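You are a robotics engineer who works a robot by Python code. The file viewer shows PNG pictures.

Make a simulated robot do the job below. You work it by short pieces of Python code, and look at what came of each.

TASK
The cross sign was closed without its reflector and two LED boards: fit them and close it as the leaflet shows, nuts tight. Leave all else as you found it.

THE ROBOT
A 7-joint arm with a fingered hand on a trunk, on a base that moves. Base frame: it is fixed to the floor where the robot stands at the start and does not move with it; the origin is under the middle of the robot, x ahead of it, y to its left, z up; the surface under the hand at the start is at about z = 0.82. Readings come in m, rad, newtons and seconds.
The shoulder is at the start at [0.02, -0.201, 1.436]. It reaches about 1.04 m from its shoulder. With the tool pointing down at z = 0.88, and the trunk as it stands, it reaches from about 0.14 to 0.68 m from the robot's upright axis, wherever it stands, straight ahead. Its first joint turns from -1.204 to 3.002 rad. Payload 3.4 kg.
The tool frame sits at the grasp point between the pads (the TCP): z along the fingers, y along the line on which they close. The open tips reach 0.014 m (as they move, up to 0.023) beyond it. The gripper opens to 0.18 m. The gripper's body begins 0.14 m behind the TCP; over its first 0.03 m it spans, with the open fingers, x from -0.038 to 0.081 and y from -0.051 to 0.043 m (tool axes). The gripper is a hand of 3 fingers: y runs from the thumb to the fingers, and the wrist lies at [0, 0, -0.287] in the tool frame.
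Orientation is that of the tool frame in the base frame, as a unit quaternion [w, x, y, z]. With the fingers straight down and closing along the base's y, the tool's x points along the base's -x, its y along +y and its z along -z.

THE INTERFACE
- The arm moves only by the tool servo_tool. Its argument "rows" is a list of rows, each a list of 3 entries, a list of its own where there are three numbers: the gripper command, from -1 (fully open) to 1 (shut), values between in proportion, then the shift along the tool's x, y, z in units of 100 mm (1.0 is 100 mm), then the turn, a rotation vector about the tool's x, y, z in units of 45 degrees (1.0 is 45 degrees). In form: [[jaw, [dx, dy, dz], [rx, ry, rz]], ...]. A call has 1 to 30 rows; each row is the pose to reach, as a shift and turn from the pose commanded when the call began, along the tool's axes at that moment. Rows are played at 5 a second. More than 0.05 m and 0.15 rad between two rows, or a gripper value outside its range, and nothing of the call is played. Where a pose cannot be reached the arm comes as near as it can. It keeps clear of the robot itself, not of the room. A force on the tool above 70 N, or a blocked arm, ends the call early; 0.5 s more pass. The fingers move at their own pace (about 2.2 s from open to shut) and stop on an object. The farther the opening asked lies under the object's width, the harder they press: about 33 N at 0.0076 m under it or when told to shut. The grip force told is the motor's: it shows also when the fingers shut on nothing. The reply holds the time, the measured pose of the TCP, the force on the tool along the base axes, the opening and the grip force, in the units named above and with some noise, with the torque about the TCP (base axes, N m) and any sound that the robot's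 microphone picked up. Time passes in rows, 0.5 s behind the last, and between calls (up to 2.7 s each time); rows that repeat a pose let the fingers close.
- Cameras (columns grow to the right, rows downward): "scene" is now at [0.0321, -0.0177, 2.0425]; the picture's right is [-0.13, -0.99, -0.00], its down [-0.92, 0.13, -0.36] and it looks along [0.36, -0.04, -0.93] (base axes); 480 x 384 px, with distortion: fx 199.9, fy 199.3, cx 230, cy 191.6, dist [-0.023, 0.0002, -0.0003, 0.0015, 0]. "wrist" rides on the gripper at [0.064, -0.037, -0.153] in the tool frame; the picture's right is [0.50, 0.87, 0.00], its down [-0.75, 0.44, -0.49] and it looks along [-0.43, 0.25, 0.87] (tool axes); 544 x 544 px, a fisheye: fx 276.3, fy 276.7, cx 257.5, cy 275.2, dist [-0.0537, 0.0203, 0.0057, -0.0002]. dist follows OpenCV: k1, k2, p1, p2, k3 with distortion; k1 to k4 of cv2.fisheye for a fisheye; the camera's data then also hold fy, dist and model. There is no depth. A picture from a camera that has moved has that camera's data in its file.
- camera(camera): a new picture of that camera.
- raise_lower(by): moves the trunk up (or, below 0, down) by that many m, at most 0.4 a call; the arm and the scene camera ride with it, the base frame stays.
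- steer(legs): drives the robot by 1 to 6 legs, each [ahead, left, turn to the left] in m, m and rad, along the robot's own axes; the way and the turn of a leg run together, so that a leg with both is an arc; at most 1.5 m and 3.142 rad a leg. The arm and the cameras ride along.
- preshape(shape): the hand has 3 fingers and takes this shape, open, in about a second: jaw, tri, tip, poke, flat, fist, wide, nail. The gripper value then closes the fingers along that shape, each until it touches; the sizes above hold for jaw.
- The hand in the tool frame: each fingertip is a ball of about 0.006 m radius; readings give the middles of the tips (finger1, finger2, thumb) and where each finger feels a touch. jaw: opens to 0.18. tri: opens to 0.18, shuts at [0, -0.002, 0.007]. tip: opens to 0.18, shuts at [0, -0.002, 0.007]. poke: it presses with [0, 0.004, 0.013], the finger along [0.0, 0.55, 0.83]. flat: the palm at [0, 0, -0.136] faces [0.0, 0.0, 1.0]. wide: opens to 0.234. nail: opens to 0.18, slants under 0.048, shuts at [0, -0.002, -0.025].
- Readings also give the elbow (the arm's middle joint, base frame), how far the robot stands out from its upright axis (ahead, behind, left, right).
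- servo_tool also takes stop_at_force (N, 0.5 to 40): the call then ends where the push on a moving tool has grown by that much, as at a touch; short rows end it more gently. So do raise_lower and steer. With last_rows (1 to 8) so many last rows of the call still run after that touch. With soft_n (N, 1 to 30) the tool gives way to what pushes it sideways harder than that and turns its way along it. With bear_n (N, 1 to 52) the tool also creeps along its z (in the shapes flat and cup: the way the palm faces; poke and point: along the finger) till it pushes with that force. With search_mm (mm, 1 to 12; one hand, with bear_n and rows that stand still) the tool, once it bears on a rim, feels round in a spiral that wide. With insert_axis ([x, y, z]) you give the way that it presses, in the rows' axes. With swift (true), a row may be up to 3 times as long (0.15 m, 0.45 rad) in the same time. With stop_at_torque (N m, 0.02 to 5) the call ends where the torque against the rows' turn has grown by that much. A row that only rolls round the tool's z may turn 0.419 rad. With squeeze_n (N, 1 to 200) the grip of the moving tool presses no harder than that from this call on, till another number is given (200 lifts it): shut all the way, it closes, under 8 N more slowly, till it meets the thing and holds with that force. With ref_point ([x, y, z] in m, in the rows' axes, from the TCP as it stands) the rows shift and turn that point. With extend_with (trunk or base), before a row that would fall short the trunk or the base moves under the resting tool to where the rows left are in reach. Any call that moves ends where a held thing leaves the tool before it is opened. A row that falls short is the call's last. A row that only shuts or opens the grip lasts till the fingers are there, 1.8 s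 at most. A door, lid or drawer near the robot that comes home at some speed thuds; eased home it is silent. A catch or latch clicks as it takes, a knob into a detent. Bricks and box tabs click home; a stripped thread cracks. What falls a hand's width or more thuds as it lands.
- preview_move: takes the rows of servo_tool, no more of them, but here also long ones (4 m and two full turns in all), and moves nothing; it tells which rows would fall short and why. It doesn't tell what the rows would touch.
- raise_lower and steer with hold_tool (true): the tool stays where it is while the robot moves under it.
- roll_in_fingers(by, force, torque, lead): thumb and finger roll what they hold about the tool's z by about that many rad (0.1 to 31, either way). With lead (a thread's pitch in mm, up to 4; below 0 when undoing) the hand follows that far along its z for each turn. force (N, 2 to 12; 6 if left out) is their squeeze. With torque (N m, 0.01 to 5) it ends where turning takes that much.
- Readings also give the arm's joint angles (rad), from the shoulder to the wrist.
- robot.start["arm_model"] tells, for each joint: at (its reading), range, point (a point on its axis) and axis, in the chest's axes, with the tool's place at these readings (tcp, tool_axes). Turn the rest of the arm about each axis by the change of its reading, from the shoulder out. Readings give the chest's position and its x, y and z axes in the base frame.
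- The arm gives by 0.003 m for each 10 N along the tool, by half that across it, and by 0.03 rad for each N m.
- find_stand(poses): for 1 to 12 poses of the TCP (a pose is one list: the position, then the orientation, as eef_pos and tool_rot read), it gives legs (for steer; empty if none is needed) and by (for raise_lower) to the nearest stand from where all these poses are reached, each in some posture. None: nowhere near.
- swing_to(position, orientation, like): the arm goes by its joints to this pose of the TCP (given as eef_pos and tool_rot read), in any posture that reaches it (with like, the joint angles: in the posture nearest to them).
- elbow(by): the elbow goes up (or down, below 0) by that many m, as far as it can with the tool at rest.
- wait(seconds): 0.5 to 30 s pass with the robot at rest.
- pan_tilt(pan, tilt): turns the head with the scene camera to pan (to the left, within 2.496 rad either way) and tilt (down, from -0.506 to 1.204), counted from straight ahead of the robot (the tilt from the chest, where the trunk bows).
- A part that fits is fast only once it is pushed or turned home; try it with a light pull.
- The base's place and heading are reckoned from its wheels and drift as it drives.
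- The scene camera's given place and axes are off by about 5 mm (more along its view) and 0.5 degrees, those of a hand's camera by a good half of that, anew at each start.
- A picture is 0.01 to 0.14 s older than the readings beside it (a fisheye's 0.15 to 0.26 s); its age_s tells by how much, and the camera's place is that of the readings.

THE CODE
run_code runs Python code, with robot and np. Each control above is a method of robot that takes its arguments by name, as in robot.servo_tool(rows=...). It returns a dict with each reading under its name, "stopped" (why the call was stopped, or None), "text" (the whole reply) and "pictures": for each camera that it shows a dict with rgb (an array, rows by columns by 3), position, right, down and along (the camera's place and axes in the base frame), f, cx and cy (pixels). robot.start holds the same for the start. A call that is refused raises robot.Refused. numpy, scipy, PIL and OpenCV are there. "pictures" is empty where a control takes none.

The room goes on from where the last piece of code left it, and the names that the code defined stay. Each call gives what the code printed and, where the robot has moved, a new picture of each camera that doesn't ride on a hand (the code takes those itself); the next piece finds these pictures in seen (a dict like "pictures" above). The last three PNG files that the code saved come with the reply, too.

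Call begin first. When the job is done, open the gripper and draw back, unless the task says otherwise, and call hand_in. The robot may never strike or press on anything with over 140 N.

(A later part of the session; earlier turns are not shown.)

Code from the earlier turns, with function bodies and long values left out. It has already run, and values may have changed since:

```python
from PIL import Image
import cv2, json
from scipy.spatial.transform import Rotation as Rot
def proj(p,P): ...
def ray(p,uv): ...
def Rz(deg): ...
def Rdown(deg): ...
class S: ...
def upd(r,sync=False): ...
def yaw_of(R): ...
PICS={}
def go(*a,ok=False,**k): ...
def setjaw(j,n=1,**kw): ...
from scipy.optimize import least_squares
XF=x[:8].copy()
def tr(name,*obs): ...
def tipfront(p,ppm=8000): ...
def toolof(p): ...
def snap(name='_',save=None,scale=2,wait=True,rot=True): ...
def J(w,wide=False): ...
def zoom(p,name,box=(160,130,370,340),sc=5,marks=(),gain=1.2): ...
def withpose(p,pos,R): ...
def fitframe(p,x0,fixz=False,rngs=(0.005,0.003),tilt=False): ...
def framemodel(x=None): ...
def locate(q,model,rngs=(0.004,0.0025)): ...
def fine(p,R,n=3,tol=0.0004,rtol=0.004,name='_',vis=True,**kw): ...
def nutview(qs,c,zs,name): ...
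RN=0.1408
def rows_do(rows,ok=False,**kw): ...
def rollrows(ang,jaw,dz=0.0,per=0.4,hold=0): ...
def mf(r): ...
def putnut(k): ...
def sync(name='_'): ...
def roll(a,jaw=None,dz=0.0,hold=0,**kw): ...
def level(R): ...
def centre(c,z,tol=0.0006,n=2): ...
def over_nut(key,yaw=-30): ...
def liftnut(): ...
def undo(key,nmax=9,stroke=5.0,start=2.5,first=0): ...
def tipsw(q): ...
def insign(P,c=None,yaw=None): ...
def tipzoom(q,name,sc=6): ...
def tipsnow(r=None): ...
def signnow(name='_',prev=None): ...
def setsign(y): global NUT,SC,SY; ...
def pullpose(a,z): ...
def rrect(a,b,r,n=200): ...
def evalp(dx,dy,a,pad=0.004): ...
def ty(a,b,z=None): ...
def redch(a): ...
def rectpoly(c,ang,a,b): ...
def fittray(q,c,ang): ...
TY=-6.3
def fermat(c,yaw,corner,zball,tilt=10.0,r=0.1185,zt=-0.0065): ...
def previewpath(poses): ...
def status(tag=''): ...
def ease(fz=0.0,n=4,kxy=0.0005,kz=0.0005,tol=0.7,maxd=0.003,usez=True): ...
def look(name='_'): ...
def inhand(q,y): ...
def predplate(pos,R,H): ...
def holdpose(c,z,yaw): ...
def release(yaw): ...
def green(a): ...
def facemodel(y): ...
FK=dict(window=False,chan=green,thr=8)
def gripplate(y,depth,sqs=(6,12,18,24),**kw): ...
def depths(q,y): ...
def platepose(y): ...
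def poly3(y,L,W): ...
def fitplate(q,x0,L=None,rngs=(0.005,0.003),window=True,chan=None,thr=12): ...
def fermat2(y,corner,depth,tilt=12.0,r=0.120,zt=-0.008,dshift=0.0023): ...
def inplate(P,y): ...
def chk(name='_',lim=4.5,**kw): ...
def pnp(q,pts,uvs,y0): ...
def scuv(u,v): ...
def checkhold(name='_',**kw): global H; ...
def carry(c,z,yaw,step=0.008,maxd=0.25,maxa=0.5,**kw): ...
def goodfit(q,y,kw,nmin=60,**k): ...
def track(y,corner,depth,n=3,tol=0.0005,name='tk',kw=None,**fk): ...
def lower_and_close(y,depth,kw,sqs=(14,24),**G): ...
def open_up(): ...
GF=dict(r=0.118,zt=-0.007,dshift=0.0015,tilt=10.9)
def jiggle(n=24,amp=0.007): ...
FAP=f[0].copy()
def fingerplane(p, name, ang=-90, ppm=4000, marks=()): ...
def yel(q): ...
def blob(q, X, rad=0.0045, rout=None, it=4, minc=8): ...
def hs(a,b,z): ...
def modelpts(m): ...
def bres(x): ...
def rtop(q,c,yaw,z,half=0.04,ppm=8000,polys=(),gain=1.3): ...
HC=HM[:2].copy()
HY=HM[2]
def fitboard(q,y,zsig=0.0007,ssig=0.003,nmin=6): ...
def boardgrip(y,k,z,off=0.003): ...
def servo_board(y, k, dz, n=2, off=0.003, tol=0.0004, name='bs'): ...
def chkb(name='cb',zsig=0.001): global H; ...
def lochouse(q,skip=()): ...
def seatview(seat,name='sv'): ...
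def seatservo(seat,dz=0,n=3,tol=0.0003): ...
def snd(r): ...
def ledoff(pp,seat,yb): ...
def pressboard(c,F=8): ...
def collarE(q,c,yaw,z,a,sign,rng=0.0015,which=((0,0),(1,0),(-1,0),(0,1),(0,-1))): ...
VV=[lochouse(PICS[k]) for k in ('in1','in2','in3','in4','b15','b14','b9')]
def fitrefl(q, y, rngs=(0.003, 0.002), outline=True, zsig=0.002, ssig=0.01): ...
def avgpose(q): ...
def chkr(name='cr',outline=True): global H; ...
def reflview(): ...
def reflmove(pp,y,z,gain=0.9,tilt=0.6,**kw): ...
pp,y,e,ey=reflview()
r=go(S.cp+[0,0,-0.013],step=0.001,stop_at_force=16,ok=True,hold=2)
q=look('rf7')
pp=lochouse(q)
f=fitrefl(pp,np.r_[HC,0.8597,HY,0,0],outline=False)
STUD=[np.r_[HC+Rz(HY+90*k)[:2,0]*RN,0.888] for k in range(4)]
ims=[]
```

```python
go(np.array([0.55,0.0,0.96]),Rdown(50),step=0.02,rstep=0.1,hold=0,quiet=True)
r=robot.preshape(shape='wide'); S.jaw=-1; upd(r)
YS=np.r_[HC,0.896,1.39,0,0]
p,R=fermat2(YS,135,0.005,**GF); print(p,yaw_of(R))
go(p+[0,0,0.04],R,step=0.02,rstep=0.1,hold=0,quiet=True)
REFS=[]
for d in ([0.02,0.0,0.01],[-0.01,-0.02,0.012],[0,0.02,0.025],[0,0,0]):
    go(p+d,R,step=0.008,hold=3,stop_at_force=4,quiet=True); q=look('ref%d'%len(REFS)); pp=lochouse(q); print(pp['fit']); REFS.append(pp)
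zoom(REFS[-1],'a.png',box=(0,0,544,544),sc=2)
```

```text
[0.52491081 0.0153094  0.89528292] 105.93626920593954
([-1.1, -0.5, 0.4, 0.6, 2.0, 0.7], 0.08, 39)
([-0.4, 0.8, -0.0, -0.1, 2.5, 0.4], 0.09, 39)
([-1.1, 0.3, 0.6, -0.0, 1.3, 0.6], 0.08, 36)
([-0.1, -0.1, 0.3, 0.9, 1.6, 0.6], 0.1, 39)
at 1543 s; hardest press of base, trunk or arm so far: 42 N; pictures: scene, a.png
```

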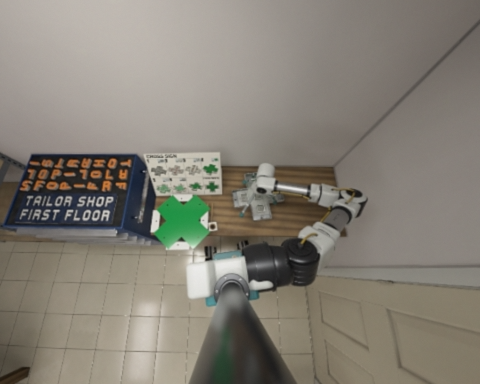

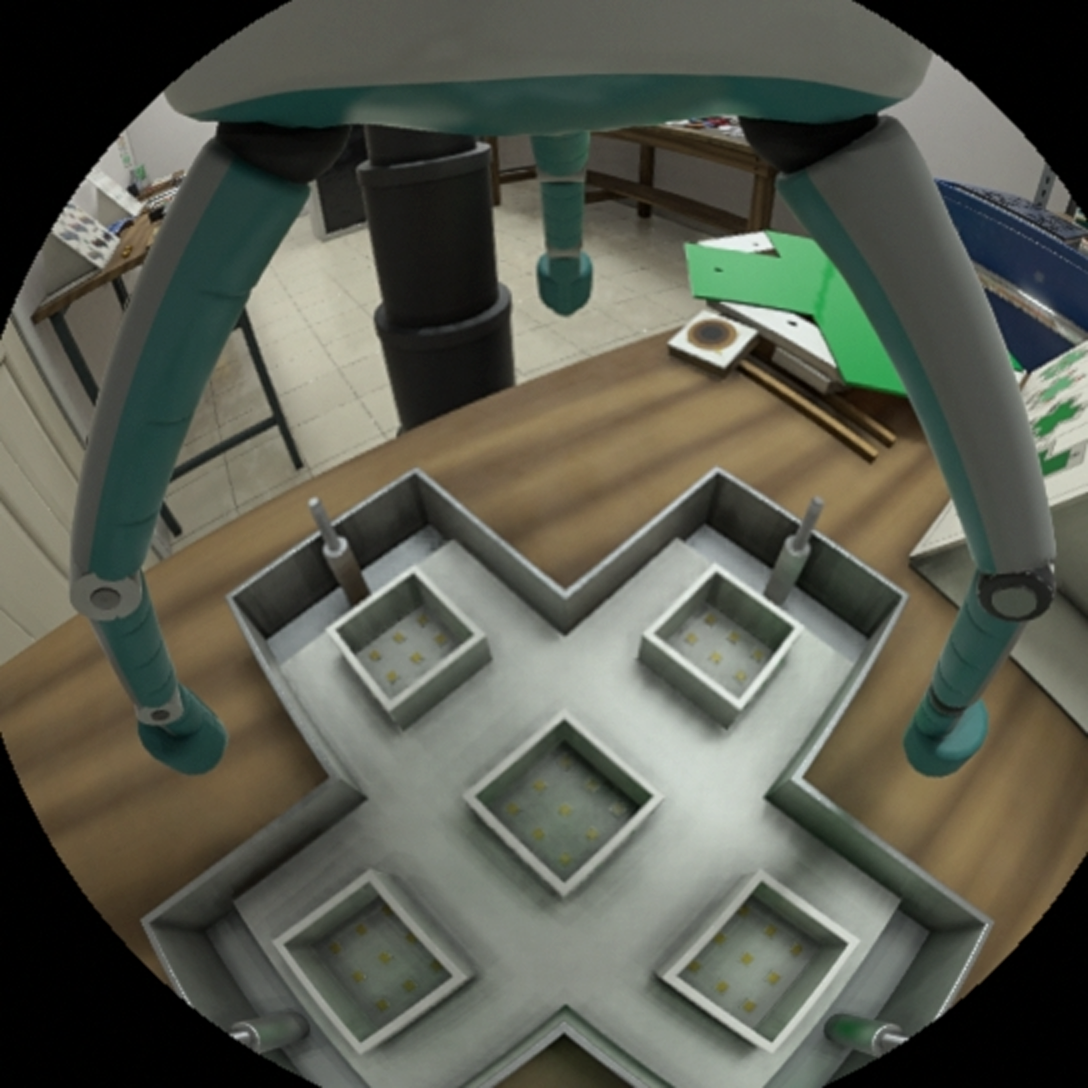

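```python
def gray(q):
    g=cv2.cvtColor(q['rgb'],cv2.COLOR_RGB2GRAY).astype(np.float32); l=np.log(g+12); l=l-cv2.GaussianBlur(l,(0,0),8); return np.clip(128+110*l,0,255).astype(np.uint8)
HANDM=np.zeros((544,544),np.uint8)
def fromzoom(P): return (543.5-np.array(P,float)/2).astype(np.int32)
for P in ([(150,0),(950,0),(935,110),(560,150),(160,125)],
          [(200,110),(360,110),(320,200),(220,380),(170,590),(250,720),(230,790),(120,770),(55,600),(75,420)],
          [(725,110),(900,110),(1010,330),(1070,570),(1060,640),(1000,770),(900,790),(865,730),(955,570),(890,380),(765,190)],
          [(510,120),(605,120),(605,500),(515,500)],
          [(345,110),(500,110),(530,400),(385,440)]):
    cv2.fillPoly(HANDM,[fromzoom(P)],1)
def greenmask(q):
    a=q['rgb'].astype(int); return cv2.dilate((((a[...,1]-a[...,0])>25)&((a[...,1]-a[...,2])>20)).astype(np.uint8),np.ones((11,11),np.uint8))
def platemask(q,y,grow=0.004):
    P=poly3(y,XF[4]+2*grow,XF[5]+2*grow); Pd=np.concatenate([np.linspace(P[i],P[(i+1)%12],12) for i in range(12)]); m=np.zeros((544,544),np.uint8); cv2.fillPoly(m,[proj(q,Pd).astype(np.int32)],1); return cv2.dilate(m,np.ones((9,9),np.uint8))
LKP=dict(winSize=(13,13),maxLevel=1,criteria=(3,40,0.003),flags=cv2.OPTFLOW_USE_INITIAL_FLOW)
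def lk(a,b,U,V,lvl=1):
    P=dict(LKP,maxLevel=lvl); V,s1,_=cv2.calcOpticalFlowPyrLK(a,b,U.astype(np.float32),V.astype(np.float32).copy(),**P); B,s2,_=cv2.calcOpticalFlowPyrLK(b,a,V,U.astype(np.float32).copy(),**P)
    return V,(s1.ravel()>0)&(s2.ravel()>0)&(np.linalg.norm(B-U,axis=1)<0.25)
def buildmap(ref,others,ymask):
    yy,xx=np.mgrid[:544,:544]; dark=cv2.dilate((cv2.GaussianBlur(ref['rgb'].sum(2).astype(np.float32),(0,0),2)<8).astype(np.uint8),np.ones((17,17),np.uint8))
    ok=(HANDM==0)&(dark==0)&(platemask(ref,ymask)==0)&(xx>8)&(xx<535)&(yy>8)&(yy<535); ok=cv2.erode(ok.astype(np.uint8),np.ones((7,7),np.uint8))
    g=gray(ref); U=cv2.goodFeaturesToTrack(g,400,0.01,5,mask=ok,blockSize=7).reshape(-1,2); D=ray(ref,U); o=ref['position']
    rho0=np.clip(-D[:,2]/(o[2]-0.83),0.3,5); X=o+D/rho0[:,None]; rho0=np.where((X[:,0]>0.325+0.135*X[:,1])&(X[:,1]<0.8),rho0,0.6)
    T=[lk(g,gray(q),U,proj(q,o+D/rho0[:,None]),2) for q in others]; out=[]
    for i in range(len(U)):
        ob=[(q,t[0][i]) for q,t in zip(others,T) if t[1][i]]
        if len(ob)<2: continue
        s=least_squares(lambda r:np.concatenate([proj(q,o+D[i]/max(r[0],0.05))[0]-u for q,u in ob]),[rho0[i]])
        if np.abs(s.fun).max()<0.9: out.append((U[i],o+D[i]/max(s.x[0],0.05)))
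    return dict(ref=ref,g=g,U=np.array([a for a,b in out]),X=np.array([b for a,b in out]))
def locmap(q,M,y=None,bias=np.zeros(3)):
    pp=withpose(q,q['eef']+bias,q['R']); g=gray(q); bad=HANDM.copy()
    if y is not None: bad|=platemask(q,y)
    d=np.zeros(6); mk=lambda d:withpose(q,q['eef']+bias+d[:3],Rot.from_rotvec(d[3:]).as_matrix()@q['R'])
    for it in range(2):
        V0=proj(pp,M['X']); V,ok=lk(M['g'],g,M['U'],V0,0 if it else 1); vi=np.clip(V.astype(int),0,543); ok&=(bad[vi[:,1],vi[:,0]]==0)&(np.linalg.norm(V-V0,axis=1)<(5 if it==0 else 1))
        s=least_squares(lambda d:np.r_[((proj(mk(d),M['X'][ok])-V[ok])/0.15).ravel(),d[:3]/0.001,d[3:]/0.002],d,x_scale=[1e-3]*6,loss='cauchy',f_scale=1.5); d=s.x; pp=mk(d)
    near=np.linalg.norm(M['X'][ok]-pp['position'],axis=1)<0.6
    pp['fit']=(np.round(np.r_[d[:3]+bias,d[3:]]*1000,1).tolist(),round(float(np.median(np.abs(s.fun[:-6]))*0.15),2),int(ok.sum()),int(near.sum())); return pp
MAP=buildmap(REFS[-1],REFS[:3],YS)
gm=greenmask(REFS[-1]); keep=gm[MAP['U'][:,1].astype(int),MAP['U'][:,0].astype(int)]==0; MAP['U'],MAP['X']=MAP['U'][keep],MAP['X'][keep]
print(len(MAP['U']),np.round(np.percentile(np.linalg.norm(MAP['X']-REFS[-1]['position'],axis=1),[5,25,50,75,95]),2))
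zoom(REFS[-1],'a.png',box=(0,0,544,544),sc=2,marks=MAP['X'])
for k in range(4): print(locmap(PICS['ref%d'%k],MAP)['fit'],REFS[k]['fit'])
for k in ('c0','c1'): print(k,locmap(PICS[k],MAP)['fit'])
```

```text
52 [0.41 0.43 1.53 1.88 4.07]
([-1.2, -0.7, 0.5, -0.1, 1.0, 0.7], 0.08, 51, 19) ([-1.1, -0.5, 0.4, 0.6, 2.0, 0.7], 0.08, 39)
([-0.7, 0.7, -0.2, 0.7, 1.2, 0.1], 0.12, 50, 19) ([-0.4, 0.8, -0.0, -0.1, 2.5, 0.4], 0.09, 39)
([-1.2, 0.4, 0.6, -0.0, 2.0, 0.4], 0.09, 44, 16) ([-1.1, 0.3, 0.6, -0.0, 1.3, 0.6], 0.08, 36)
([-0.1, -0.1, 0.3, 0.9, 1.5, 0.6], 0.0, 52, 19) ([-0.1, -0.1, 0.3, 0.9, 1.6, 0.6], 0.1, 39)
c0 ([0.3, 0.5, 0.5, -0.7, 2.0, 0.6], 0.07, 39, 13)
c1 ([-1.6, 0.2, 0.3, -1.8, 0.9, 1.3], 0.09, 37, 11)
at 1543 s; hardest press of base, trunk or arm so far: 42 N; pictures: a.png
```

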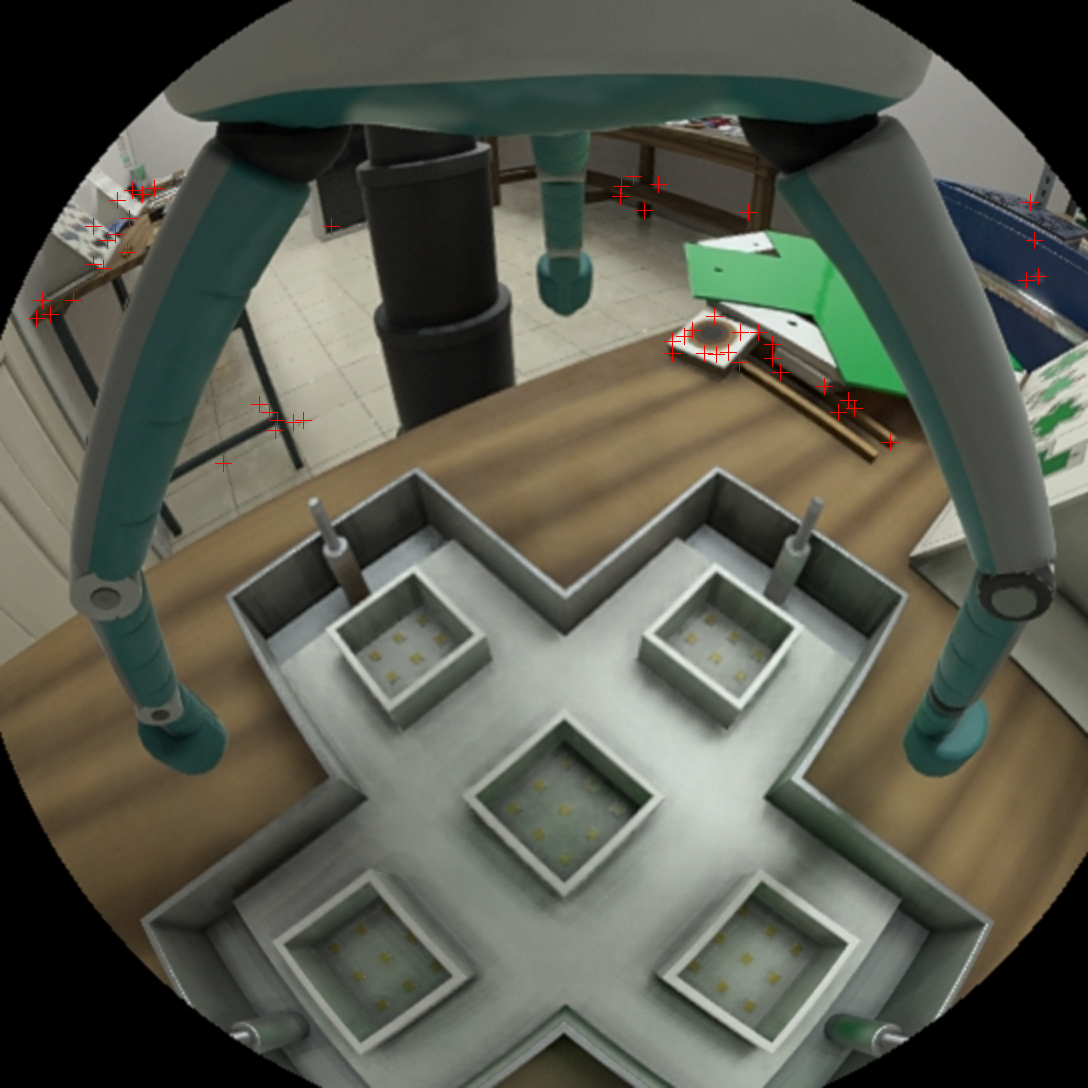

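```python
MAP=buildmap(REFS[-1],REFS[:3],np.r_[HC,0.893,1.39,0,0])
u=MAP['U'].astype(int); keep=(gm[u[:,1],u[:,0]]==0)|(u[:,0]<38); MAP['U'],MAP['X']=MAP['U'][keep],MAP['X'][keep]; print(len(MAP['U']),(u[:,0]<38).sum())
row=[]
for X in STUD:
    v=REFS[-1]; u=proj(v,X)[0].astype(int); u=np.clip(u,20,524); row.append(zoom(v,None,box=(u[0]-20,u[1]-20,u[0]+20,u[1]+20),sc=10,marks=[X,X-[0,0,0.027]]))
Image.fromarray(np.hstack(row)).save('b.png')
go(S.cp+[0,0,0.07],step=0.02,hold=0,quiet=True)
go(np.array([0.47,0.25,0.97]),Rdown(75),step=0.03,rstep=0.1,hold=0,quiet=True)
p,R=fermat2(FAP,135,-0.05,**GF); print(p,yaw_of(R))
go(p+[0,0,0.04],R,step=0.025,rstep=0.1,hold=0,quiet=True)
go(p,R,step=0.01,hold=2)
q=look('fb'); f=goodfit(q,FAP,FK); print(f); y=f[0]
zoom(q,'a.png',box=(0,0,544,544),sc=2)
```

```text
53 4
[0.4756415  0.50629841 0.91054168] 53.43681578307818
t=1552 pos [0.478  0.5047 0.9097] yaw 53.3 z [ 0.022  0.185 -0.982] F [0.0, 0.1, 0.4] T [0.04, -0.04, 0.0] w 0.234 gf 0.1 stop None snd 
(array([  0.47022213,   0.44546944,   0.85682524, -51.12786725,   0.00480232,   0.00013629]), 0.18, 145)
at 1552 s; hardest press of base, trunk or arm so far: 42 N; pictures: scene, b.png, a.png
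```

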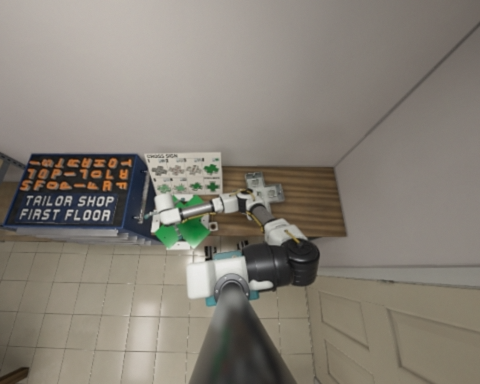

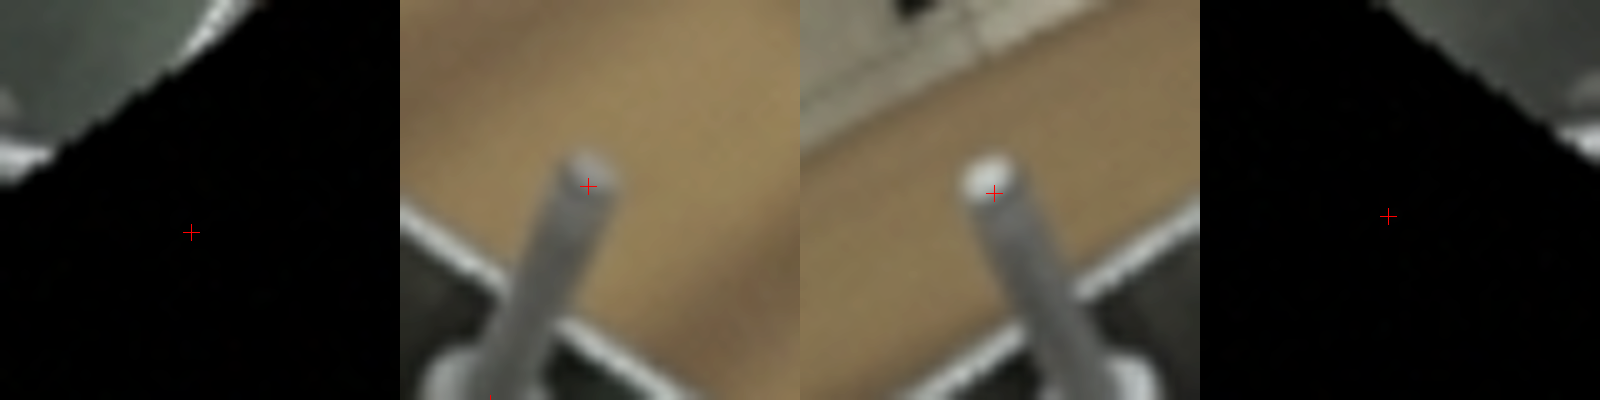

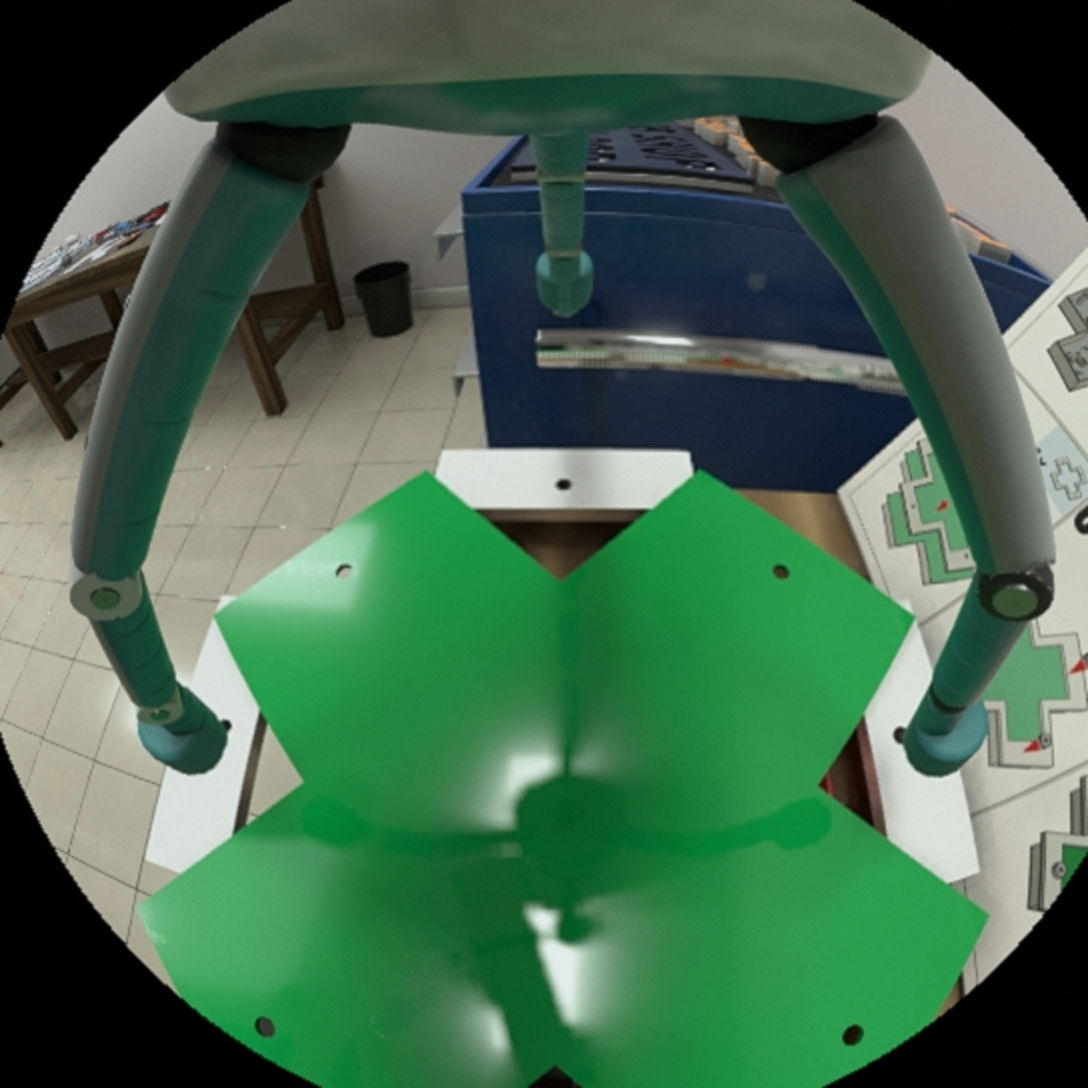

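```python
setjaw(J(0.228,True),4)
p,R=fermat2(y,135,-0.016,**GF); go(p+(S.cp-q['eef']),R,step=0.005,stop_at_force=2,hold=2)
q,y=track(y,135,-0.016,n=2,**GF)
for dep in (0.0,0.0072):
    p,R=fermat2(y,135,dep,**GF)
    r=go(p,S.cR,step=0.0015,stop_at_force=2,ok=True,hold=2)
    q,y2=track(y,135,dep,n=1 if dep==0 else 0,tol=0.0007,**GF); print('moved',np.round(y2-y,4),mf(S.last),S.last.get('touch')); y=y2
    if r['stopped']: break
zoom(q,'a.png',box=(0,0,544,544),sc=2)
```

```text
t=1555 pos [0.4761 0.5064 0.8766] yaw 53.2 z [ 0.028  0.184 -0.983] F [0.1, 0.3, 0.0] T [0.0, -0.01, 0.01] w 0.2248 gf 0.2 stop None snd 
track 2 [-0.17  0.09  0.71] [-4.5  1.  -3.2] [  0.4695   0.4469   0.8566 -51.1892   0.0015   0.0001] (0.18, 119) 
 [[-73.3, -73.9, 16.4], [-123.4, 122.6, 50.7], [73.2, 74.8, 15.7]]
t=1561 pos [0.4765 0.507  0.8629] yaw 53.4 z [ 0.023  0.192 -0.981] F [-0.5, 0.7, 0.4] T [-0.03, 0.06, 0.0] w 0.2248 gf 0.0 stop None snd 
track 1 [-0.56  0.08  0.39] [-3.1  1.  -1.8] [  0.4693   0.4465   0.8564 -51.1403   0.003    0.0006] (0.15, 106) 
 [[-73.3, -73.6, 0.8], [-124.6, 126.3, 34.9], [74.4, 74.6, 0.9]]
moved [-0.0002 -0.0004 -0.0001  0.0489  0.0015  0.0004] [-0.09  0.    0.6 ] [[0.1046, 0.0553, -0.0087], None, None]
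t=1564 pos [0.476  0.5065 0.8549] yaw 53.4 z [ 0.025  0.192 -0.981] F [1.4, 1.0, 0.7] T [-0.03, -0.02, -0.03] w 0.2269 gf 0.0 stop None snd 
track 0 [-0.35  0.18 -0.12] [-2.   1.7 -0.1] [  0.469    0.4466   0.8574 -51.1524   0.0026   0.0008] (0.15, 99) 
 [[-73.7, -74.6, -6.1], [-124.6, 126.3, 28.1], [74.4, 74.2, -5.6]]
moved [-0.0002  0.0001  0.001  -0.0121 -0.0004  0.0002] [-0.04  0.34  1.09] [[0.1048, 0.0557, -0.0154], None, [0.0002, -0.1159, -0.0097]]
at 1564 s; hardest press of base, trunk or arm so far: 42 N; pictures: scene, a.png
```

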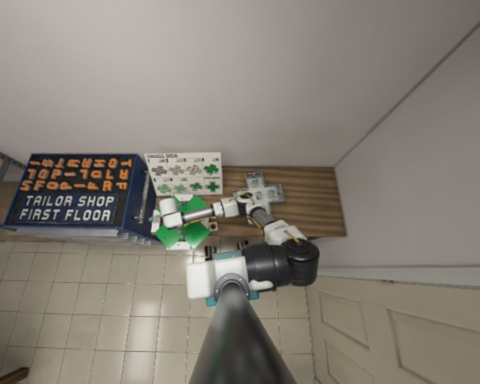

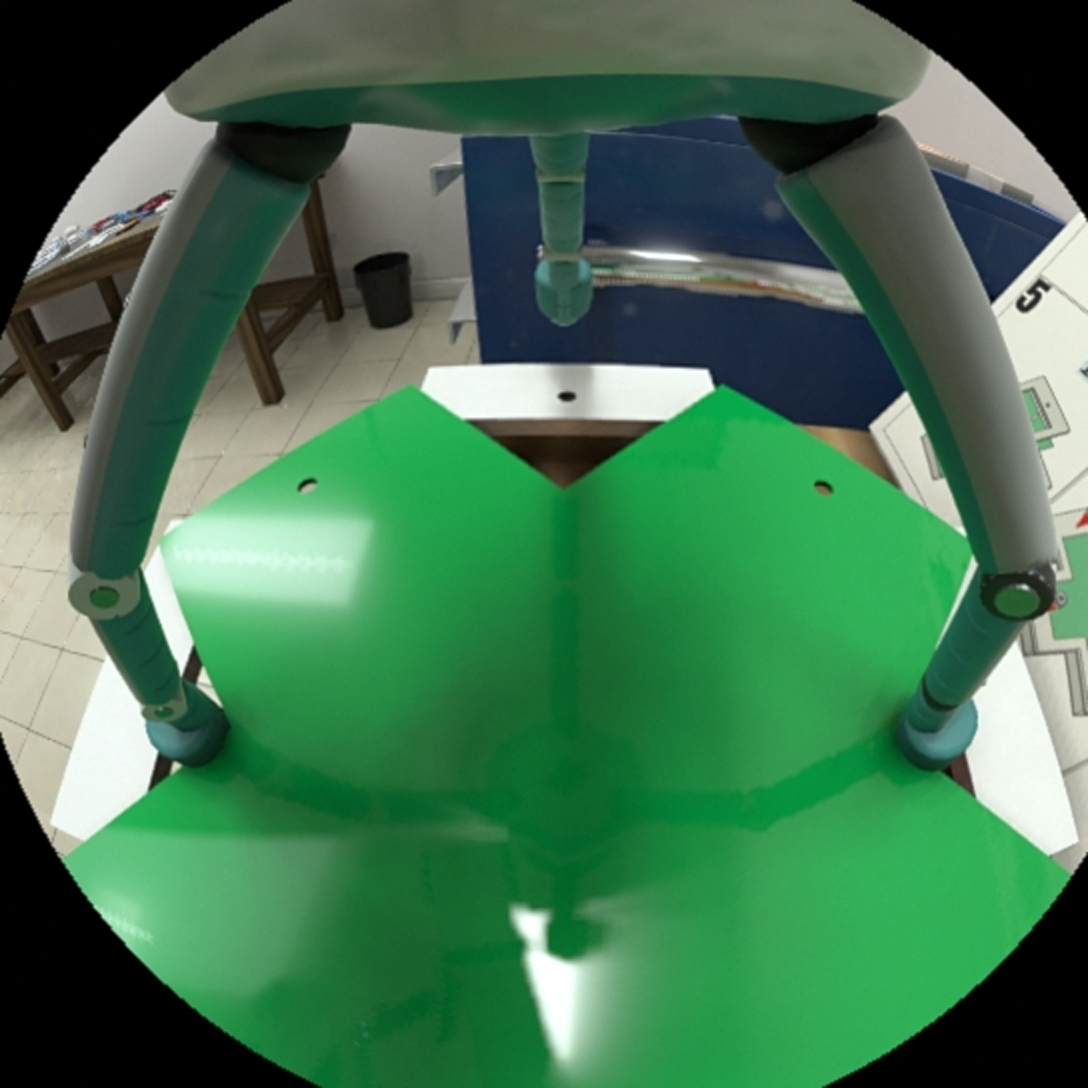

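```python
r=setjaw(1,25,squeeze_n=6)
if r['gripper_force']<4: r=setjaw(1,15,squeeze_n=6)
status(6)
q=look(); f=goodfit(q,y,FK,nmin=45); y=f[0]; print(np.round(y,4),f[1:],inplate(tipsw(q),y).tolist())
for sq in (14,24):
    setjaw(1,6,squeeze_n=sq); status(sq)
    assert S.last['width']>0.15
q=look(); f=goodfit(q,y,FK,nmin=45); y=f[0]; print(np.round(y,4),f[1:],inplate(tipsw(q),y).tolist())
S.cp,S.cR=q['eef'].copy(),q['R'].copy(); H=inhand(q,y)
zoom(q,'a.png',box=(0,0,544,544),sc=2)
```

```text
6 w 0.1885 gf 5.6 F [0.47 0.03 0.87] T [-0.02, -0.07, -0.04] 
    tips [[0.1052, 0.0608, -0.0086], [-0.0347, 0.0197, 0.0077], [-0.0002, -0.1208, -0.0087]] 
    touch [None, [-0.0315, 0.018, 0.0078], [0.0002, -0.1166, -0.0107]]
[  0.4688   0.4462   0.8574 -50.9653   0.0021   0.0008] (0.14, 91) [[-74.1, -71.8, -6.2], [-71.2, 71.6, -1.7], [72.7, 74.0, -6.2]]
14 w 0.1838 gf 14.7 F [-0.05 -1.28  2.37] T [-0.16, -0.08, -0.07] 
    tips [[0.1018, 0.0586, -0.0083], [-0.0329, 0.02, 0.0065], [0.0006, -0.1183, -0.0074]] 
    touch [[0.0982, 0.0564, -0.0128], [-0.0315, 0.0177, 0.0076], [0.0001, -0.1131, -0.0124]]
24 w 0.1831 gf 24.2 F [-0.01 -1.3   2.31] T [-0.13, -0.1, -0.01] 
    tips [[0.1009, 0.06, -0.0069], [-0.0344, 0.0206, 0.0067], [0.0001, -0.1153, -0.006]] 
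    touch [[0.0977, 0.0573, -0.0133], [-0.0328, 0.0196, 0.0069], [0.0001, -0.1121, -0.0118]]
[  0.4695   0.4483   0.8567 -50.9086   0.0014   0.0022] (0.13, 96) [[-73.0, -70.0, -6.8], [-70.0, 71.4, -1.2], [70.7, 72.2, -6.4]]
at 1574 s; hardest press of base, trunk or arm so far: 42 N; pictures: scene, a.png
```

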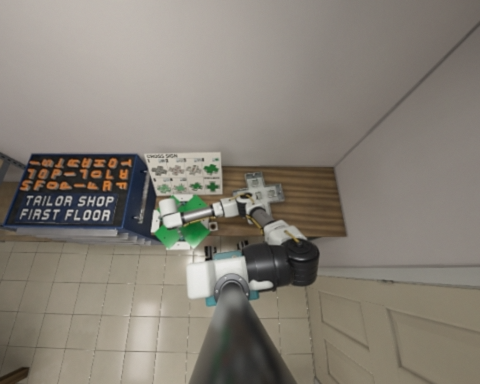

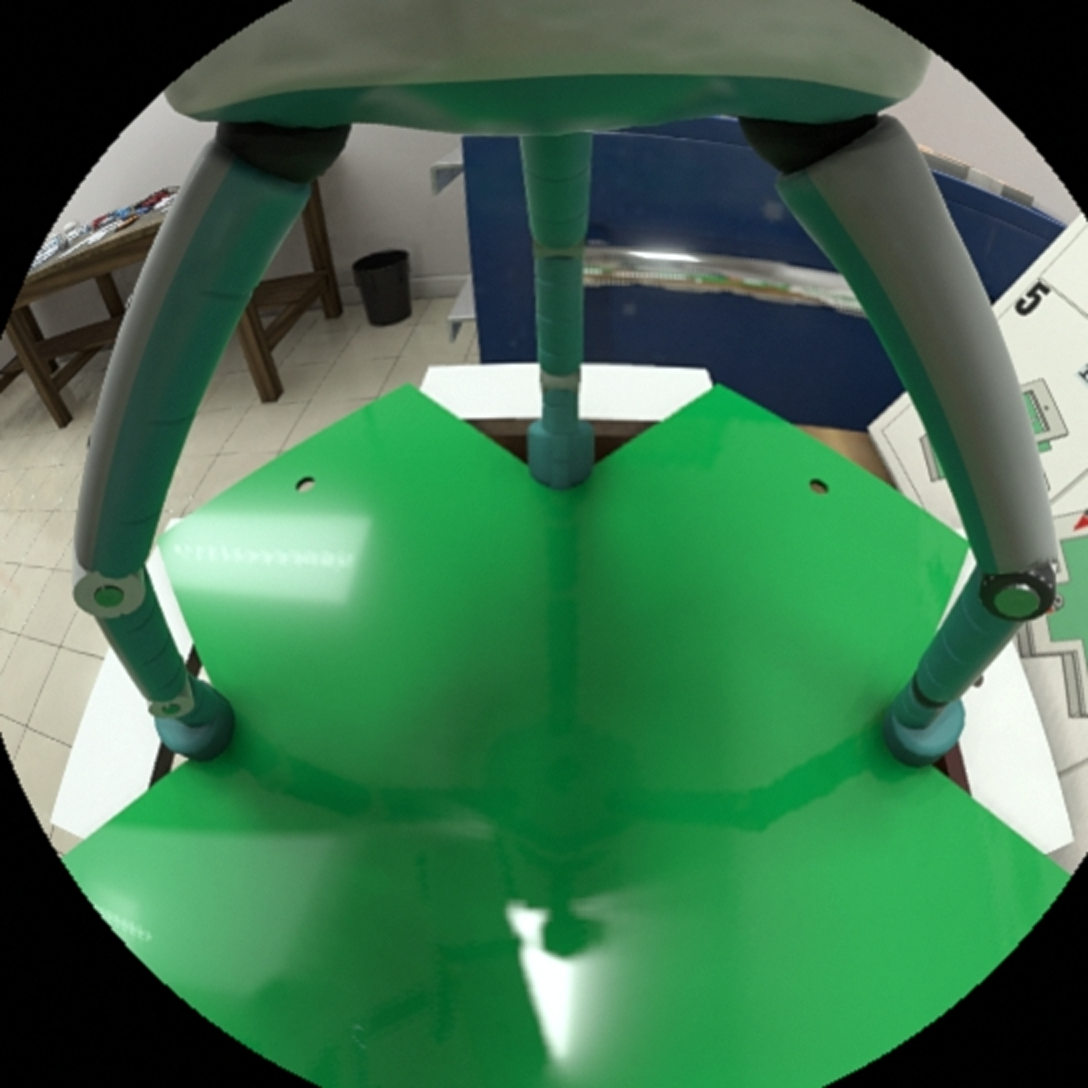

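```python
setjaw(1,4,squeeze_n=200); status(200)
go(S.cp+[0,0,0.005],step=0.001,hold=2)
q,y=chk('g1',lim=4.5,**FK)
carry(y[:2]+[-0.008,0],0.870,y[3],step=0.003,hold=3)
q,y=chk('g2',lim=4.5,**FK)
```

```text
200 w 0.1832 gf 33.1 F [-0.13 -1.34  2.86] T [-0.17, -0.17, 0.0] 
    tips [[0.1002, 0.0602, -0.0078], [-0.0339, 0.0209, 0.0064], [0.0001, -0.1153, -0.006]] 
    touch [[0.0971, 0.0586, -0.0122], [-0.0317, 0.0186, 0.0069], [-0.0009, -0.1116, -0.0121]]
t=1577 pos [0.477  0.5081 0.8576] yaw 53.3 z [ 0.025  0.193 -0.981] F [-0.3, -0.7, -1.6] T [0.03, -0.07, -0.01] w 0.1831 gf 33.2 stop None snd 
plate [  0.4691   0.4497   0.8583 -51.0421  -0.0046   0.0099] (0.14, 92) slip mm [-0.36  0.44  0.8 ] mrad [-1.5  5.  -2. ] F [ 0.13 -0.05 -1.82] T [-0.01, -0.07, -0.05] w 0.1827
   depths [5.6 2.7 5.1]
t=1580 pos [0.4676 0.5083 0.8676] yaw 53.4 z [ 0.026  0.19  -0.981] F [-0.7, -1.2, -2.4] T [0.11, 0.01, 0.01] w 0.1826 gf 33.2 stop None snd 
plate [  0.4597   0.45     0.8687 -50.9689  -0.0088   0.0068] (0.12, 92) slip mm [0.17 0.35 0.03] mrad [-1.8  1.7  1.2] F [-0.17  0.23 -2.19] T [0.13, -0.05, 0.02] w 0.1826
   depths [6.6 2.7 4.8]
at 1581 s; hardest press of base, trunk or arm so far: 42 N; pictures: scene
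```

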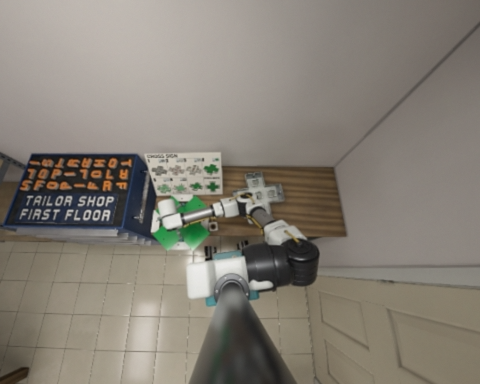

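```python
carry((0.447,0.45),0.874,y[3]+4,step=0.006,hold=0,quiet=True)
carry((0.447,0.45),0.874,-28,step=0.006,hold=0,quiet=True)
carry((0.447,0.44),0.878,-7,step=0.006,hold=1); q,y=chk('g3',lim=3,**FK)
carry((0.46,0.35),0.898,TY,step=0.006,hold=0,quiet=True)
carry((0.46,0.30),0.907,TY,step=0.006,hold=1); q,y=chk('g4',lim=3,**FK)
assert y[2]-0.17*np.abs(y[4:]).max()>0.899
carry((0.465,0.15),0.907,TY,step=0.006,hold=1); q,y=chk('g5',lim=2.7,**FK)
carry((0.515,0.05),0.906,-2,step=0.006,hold=0,quiet=True)
carry(HC,0.902,1.39,step=0.006,hold=2); q,y=chk('g6',lim=2.5,**FK)
def plateview(kw,lim=2.0,name='pv'):
    q,y=chk(name,lim=lim,**kw); pp=locmap(q,MAP,y,bias=np.array([-0.0007,0.0001,0.0003])); y=predplate(pp['eef'],pp['R'],H); e=HC-y[:2]; ey=1.39-y[3]
    print('  ',pp['fit'],'err',np.round(e*1000,2),round(ey,2),'z',round(y[2],4),np.round(y[4:],4)); return pp,y,e,ey
pp,y,e,ey=plateview(FK)
zoom(pp,'a.png',box=(0,0,544,544),sc=2,marks=[np.r_[X[:2],y[2]] for X in STUD])
```

```text
t=1591 pos [0.4111 0.486  0.8747] yaw 97.6 z [-0.11   0.153 -0.982] F [0.1, -0.7, -3.4] T [0.15, 0.08, 0.0] w 0.182 gf 33.0 stop None snd 
plate [ 0.445   0.4393  0.876  -7.1183 -0.0036 -0.0055] (0.15, 87) slip mm [ 0.19  0.41 -0.06] mrad [-1.7 -4.4 -4.1] F [ 0.03  0.07 -2.68] T [0.09, 0.11, 0.01] w 0.182
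   depths [6.5 2.1 5.1]
t=1599 pos [0.4226 0.3482 0.9049] yaw 98.0 z [-0.116  0.155 -0.981] F [0.2, -0.1, -2.7] T [0.09, 0.08, 0.02] w 0.182 gf 33.1 stop None snd 
plate [ 0.458   0.3009  0.9061 -6.3931 -0.0116  0.0011] (0.13, 90) slip mm [ 0.31 -0.67 -0.08] mrad [0.6 4.5 2.8] F [ 0.36 -0.21 -2.89] T [0.14, 0.11, -0.01] w 0.182
   depths [6.7 1.8 4.6]
t=1607 pos [0.4284 0.1982 0.903 ] yaw 98.0 z [-0.116  0.155 -0.981] F [0.2, -0.5, -2.8] T [0.1, 0.07, -0.02] w 0.1821 gf 32.7 stop None snd 
plate [ 0.4628  0.1513  0.9039 -6.378  -0.0157  0.001 ] (0.13, 94) slip mm [-0.48  0.03  0.74] mrad [-0.2  4.1  1.2] F [ 0.   -0.41 -2.25] T [0.14, 0.1, 0.03] w 0.1821
   depths [6.4 1.4 3.6]
t=1617 pos [0.5264 0.016  0.8981] yaw 106.0 z [-0.126  0.141 -0.982] F [0.0, -0.2, -2.4] T [0.09, 0.1, -0.01] w 0.1821 gf 32.4 stop None snd 
plate [ 0.5677 -0.0257  0.898   1.3992 -0.0099  0.0029] (0.1, 97) slip mm [-0.1  -0.27  0.51] mrad [ 2.3  3.5 -0.5] F [ 0.46  0.05 -2.35] T [0.1, 0.1, 0.0] w 0.1821
   depths [5.9 1.3 3.1]
plate [ 0.5676 -0.0256  0.898   1.4042 -0.01    0.0029] (0.1, 97) slip mm [ 0.01 -0.02 -0.05] mrad [-0.1  0.   0.1] F [ 0.15  0.16 -2.29] T [0.11, 0.07, -0.01] w 0.1821
   depths [5.9 1.4 3.1]
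   ([-0.1, 0.6, 1.2, 0.0, 0.8, 1.0], 0.07, 45, 14) err [ 1.32 -1.6 ] -0.07 z 0.8992 [-0.0108  0.0029]
at 1618 s; hardest press of base, trunk or arm so far: 42 N; pictures: scene, a.png
```

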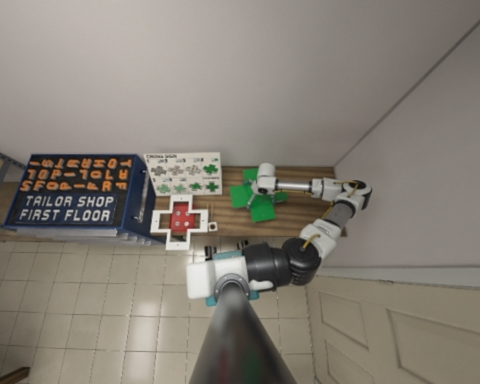

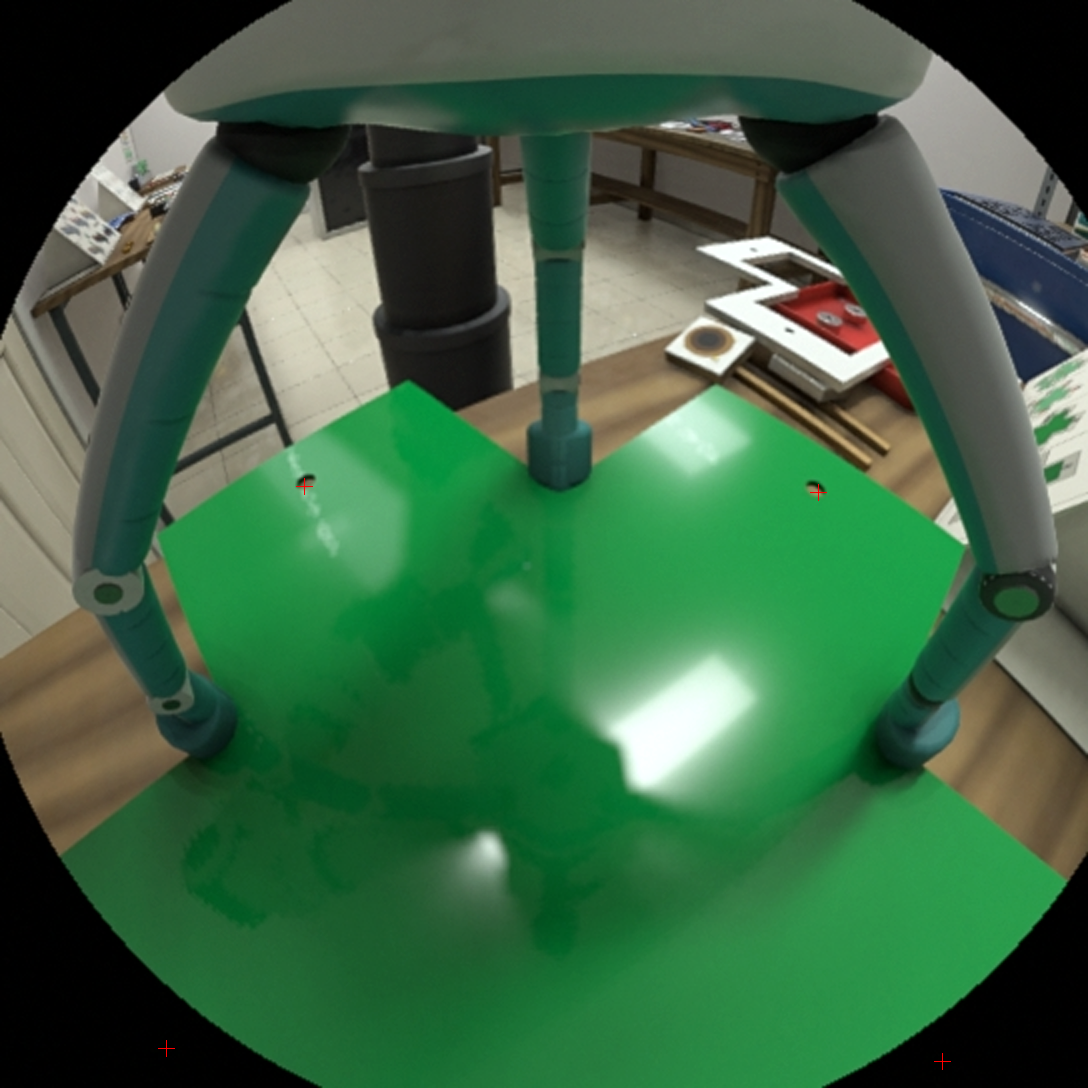

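```python
def platemove(pp,y,z,gain=0.8,tilt=0.7,dxy=(0,0),**kw):
    c,Rp=platepose(y); rv=Rot.from_matrix(Rz(1.39)@Rp.T).as_rotvec()*[tilt,tilt,gain]; dR=Rot.from_rotvec(rv).as_matrix()
    tgt=np.r_[c[:2]+(HC+dxy-c[:2])*gain,z]; pn=tgt+dR@(pp['eef']-c); assert np.linalg.norm(pn-pp['eef'])<0.015 and np.linalg.norm(rv)<0.04
    return go(S.cp+pn-pp['eef'],dR@S.cR,step=0.0015,rstep=0.005,hold=2,quiet=True,**kw)
for i in range(4):
    platemove(pp,y,0.8958,gain=0.9 if i==0 else 0.6,tilt=0.8 if i==0 else 0.5); pp,y,e,ey=plateview(FK,lim=1.5)
    if np.linalg.norm(e)<0.0005 and abs(ey)<0.12: break
for i in range(7):
    r=go(S.cp+np.r_[e*0.5*(np.linalg.norm(e)>0.0004),-0.0012],step=0.0015,hold=2,quiet=True); pp,y,e,ey=plateview(FK,lim=1.5)
    if mf(r)[2]>-0.8 or y[2]<0.889: break
zoom(pp,'a.png',box=(100,250,440,350),sc=5,marks=[np.r_[X[:2],0.8893] for X in STUD])
```

```text
plate [ 0.5693 -0.0262  0.8961  1.3933 -0.0022  0.0011] (0.08, 96) slip mm [-0.    0.05  0.1 ] mrad [-0.1 -0.2 -0.1] F [-0.1  0.2 -2.3] T [0.11, 0.12, 0.02] w 0.1821
   depths [5.7 1.3 3. ]
   ([-1.1, -0.2, 0.4, -0.6, 1.4, 1.0], 0.07, 44, 15) err [ 0.63 -0.21] -0.06 z 0.8965 [-0.0036  0.0004]
plate [ 0.5693 -0.0261  0.8963  1.3416 -0.0025  0.0008] (0.08, 97) slip mm [-0.02  0.01 -0.07] mrad [-0.3  0.3 -0.9] F [-0.05 -0.06 -2.42] T [0.08, 0.11, 0.01] w 0.1821
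   depths [5.8 1.3 3. ]
   ([-1.1, -0.2, 0.3, -0.6, 1.5, 1.0], 0.06, 43, 14) err [ 0.63 -0.34] -0.01 z 0.8965 [-0.0039  0.0001]
plate [ 0.5695 -0.0264  0.8941  1.4229 -0.0027  0.0012] (0.08, 97) slip mm [0.04 0.02 0.01] mrad [-0.3 -0.2  0.4] F [-0.17 -0.08 -2.29] T [0.09, 0.13, -0.02] w 0.1821
   depths [7.  1.3 3. ]
   ([-0.1, 0.0, 0.4, -1.5, 0.9, -0.1], 0.09, 46, 16) err [-0.51 -0.16] -0.03 z 0.8946 [-0.0036 -0.0003]
plate [ 0.5693 -0.0273  0.8956  1.5009  0.0051 -0.0009] (0.09, 97) slip mm [-0.01 -0.03 -0.02] mrad [-0.   0.2 -0. ] F [-0.24  0.03 -2.54] T [0.07, 0.11, 0.0] w 0.1821
   depths [7.  1.3 3. ]
   ([-0.7, 0.3, 0.6, 3.7, 3.9, -1.3], 0.05, 42, 15) err [0.28 0.44] -0.04 z 0.8959 [0.0012 0.0028]
plate [ 0.5696 -0.0267  0.895   1.4806  0.0053 -0.002 ] (0.08, 96) slip mm [-0.   -0.01 -0.02] mrad [-0.1 -0.  -0. ] F [-0.3  -0.19 -2.32] T [0.11, 0.08, -0.01] w 0.1821
   depths [7.  1.3 3. ]
   ([-0.9, 0.2, 0.0, -1.2, 1.1, -0.7], 0.07, 42, 16) err [ 0.15 -0.03] -0.05 z 0.895 [ 0.0042 -0.0032]
plate [ 0.5698 -0.0269  0.894   1.4897  0.0054 -0.0022] (0.08, 96) slip mm [0.01 0.07 0.14] mrad [ 0.1 -0.5 -0.1] F [-0.01  0.12 -2.45] T [0.11, 0.1, 0.02] w 0.1821
   depths [4.9 1.2 2.9]
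   ([-1.0, 0.4, -0.0, -0.8, 0.8, -1.0], 0.07, 42, 16) err [0.08 0.04] -0.04 z 0.894 [ 0.0046 -0.0031]
plate [ 0.5686 -0.0276  0.8924  1.4676  0.0055 -0.0012] (0.1, 97) slip mm [-0.01 -0.    0.02] mrad [ 0.5  0.2 -0.3] F [ 0.05 -0.36 -3.3 ] T [0.09, 0.09, -0.02] w 0.1821
   depths [4.9 1.9 2.9]
   ([0.5, 0.6, -0.0, -1.4, 1.1, -1.0], 0.08, 43, 16) err [-0.13  0.43] -0.02 z 0.8923 [ 0.0044 -0.0026]
plate [ 0.5697 -0.0273  0.8908  1.4757  0.0047 -0.0023] (0.09, 97) slip mm [-0.01 -0.1  -0.16] mrad [-0.1  0.6  0.3] F [-0.05  0.08 -2.66] T [0.09, 0.1, 0.02] w 0.1821
   depths [5.1 2.1 3. ]
   ([-0.4, 0.7, -0.1, -0.5, 1.1, -0.6], 0.08, 44, 16) err [-0.37 -0.04] -0.05 z 0.8907 [ 0.0037 -0.0028]
plate [ 0.57   -0.0268  0.8894  1.4435  0.0051 -0.0018] (0.09, 96) slip mm [ 0.02  0.01 -0.01] mrad [ 0.1 -0.1 -0.1] F [ 0.12  0.29 -2.72] T [0.09, 0.13, 0.02] w 0.1821
   depths [5.1 1.9 3.1]
   ([-0.5, -0.1, 0.6, -0.9, 1.3, -0.4], 0.08, 42, 15) err [-0.57  0.32] -0.03 z 0.89 [ 0.0038 -0.0027]
plate [ 0.5682 -0.0267  0.8886  1.4323  0.0048 -0.0023] (0.07, 97) slip mm [-0.01 -0.04  0.11] mrad [0.2 0.1 0.5] F [-0.19  0.08 -2.49] T [0.11, 0.07, -0.01] w 0.1821
   depths [6.4 1.8 3. ]
   ([0.1, 0.4, 0.2, -0.1, 1.2, 0.5], 0.08, 40, 13) err [ 0.49 -0.3 ] -0.07 z 0.8887 [ 0.0036 -0.0024]
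at 1636 s; hardest press of base, trunk or arm so far: 42 N; pictures: scene, a.png
```

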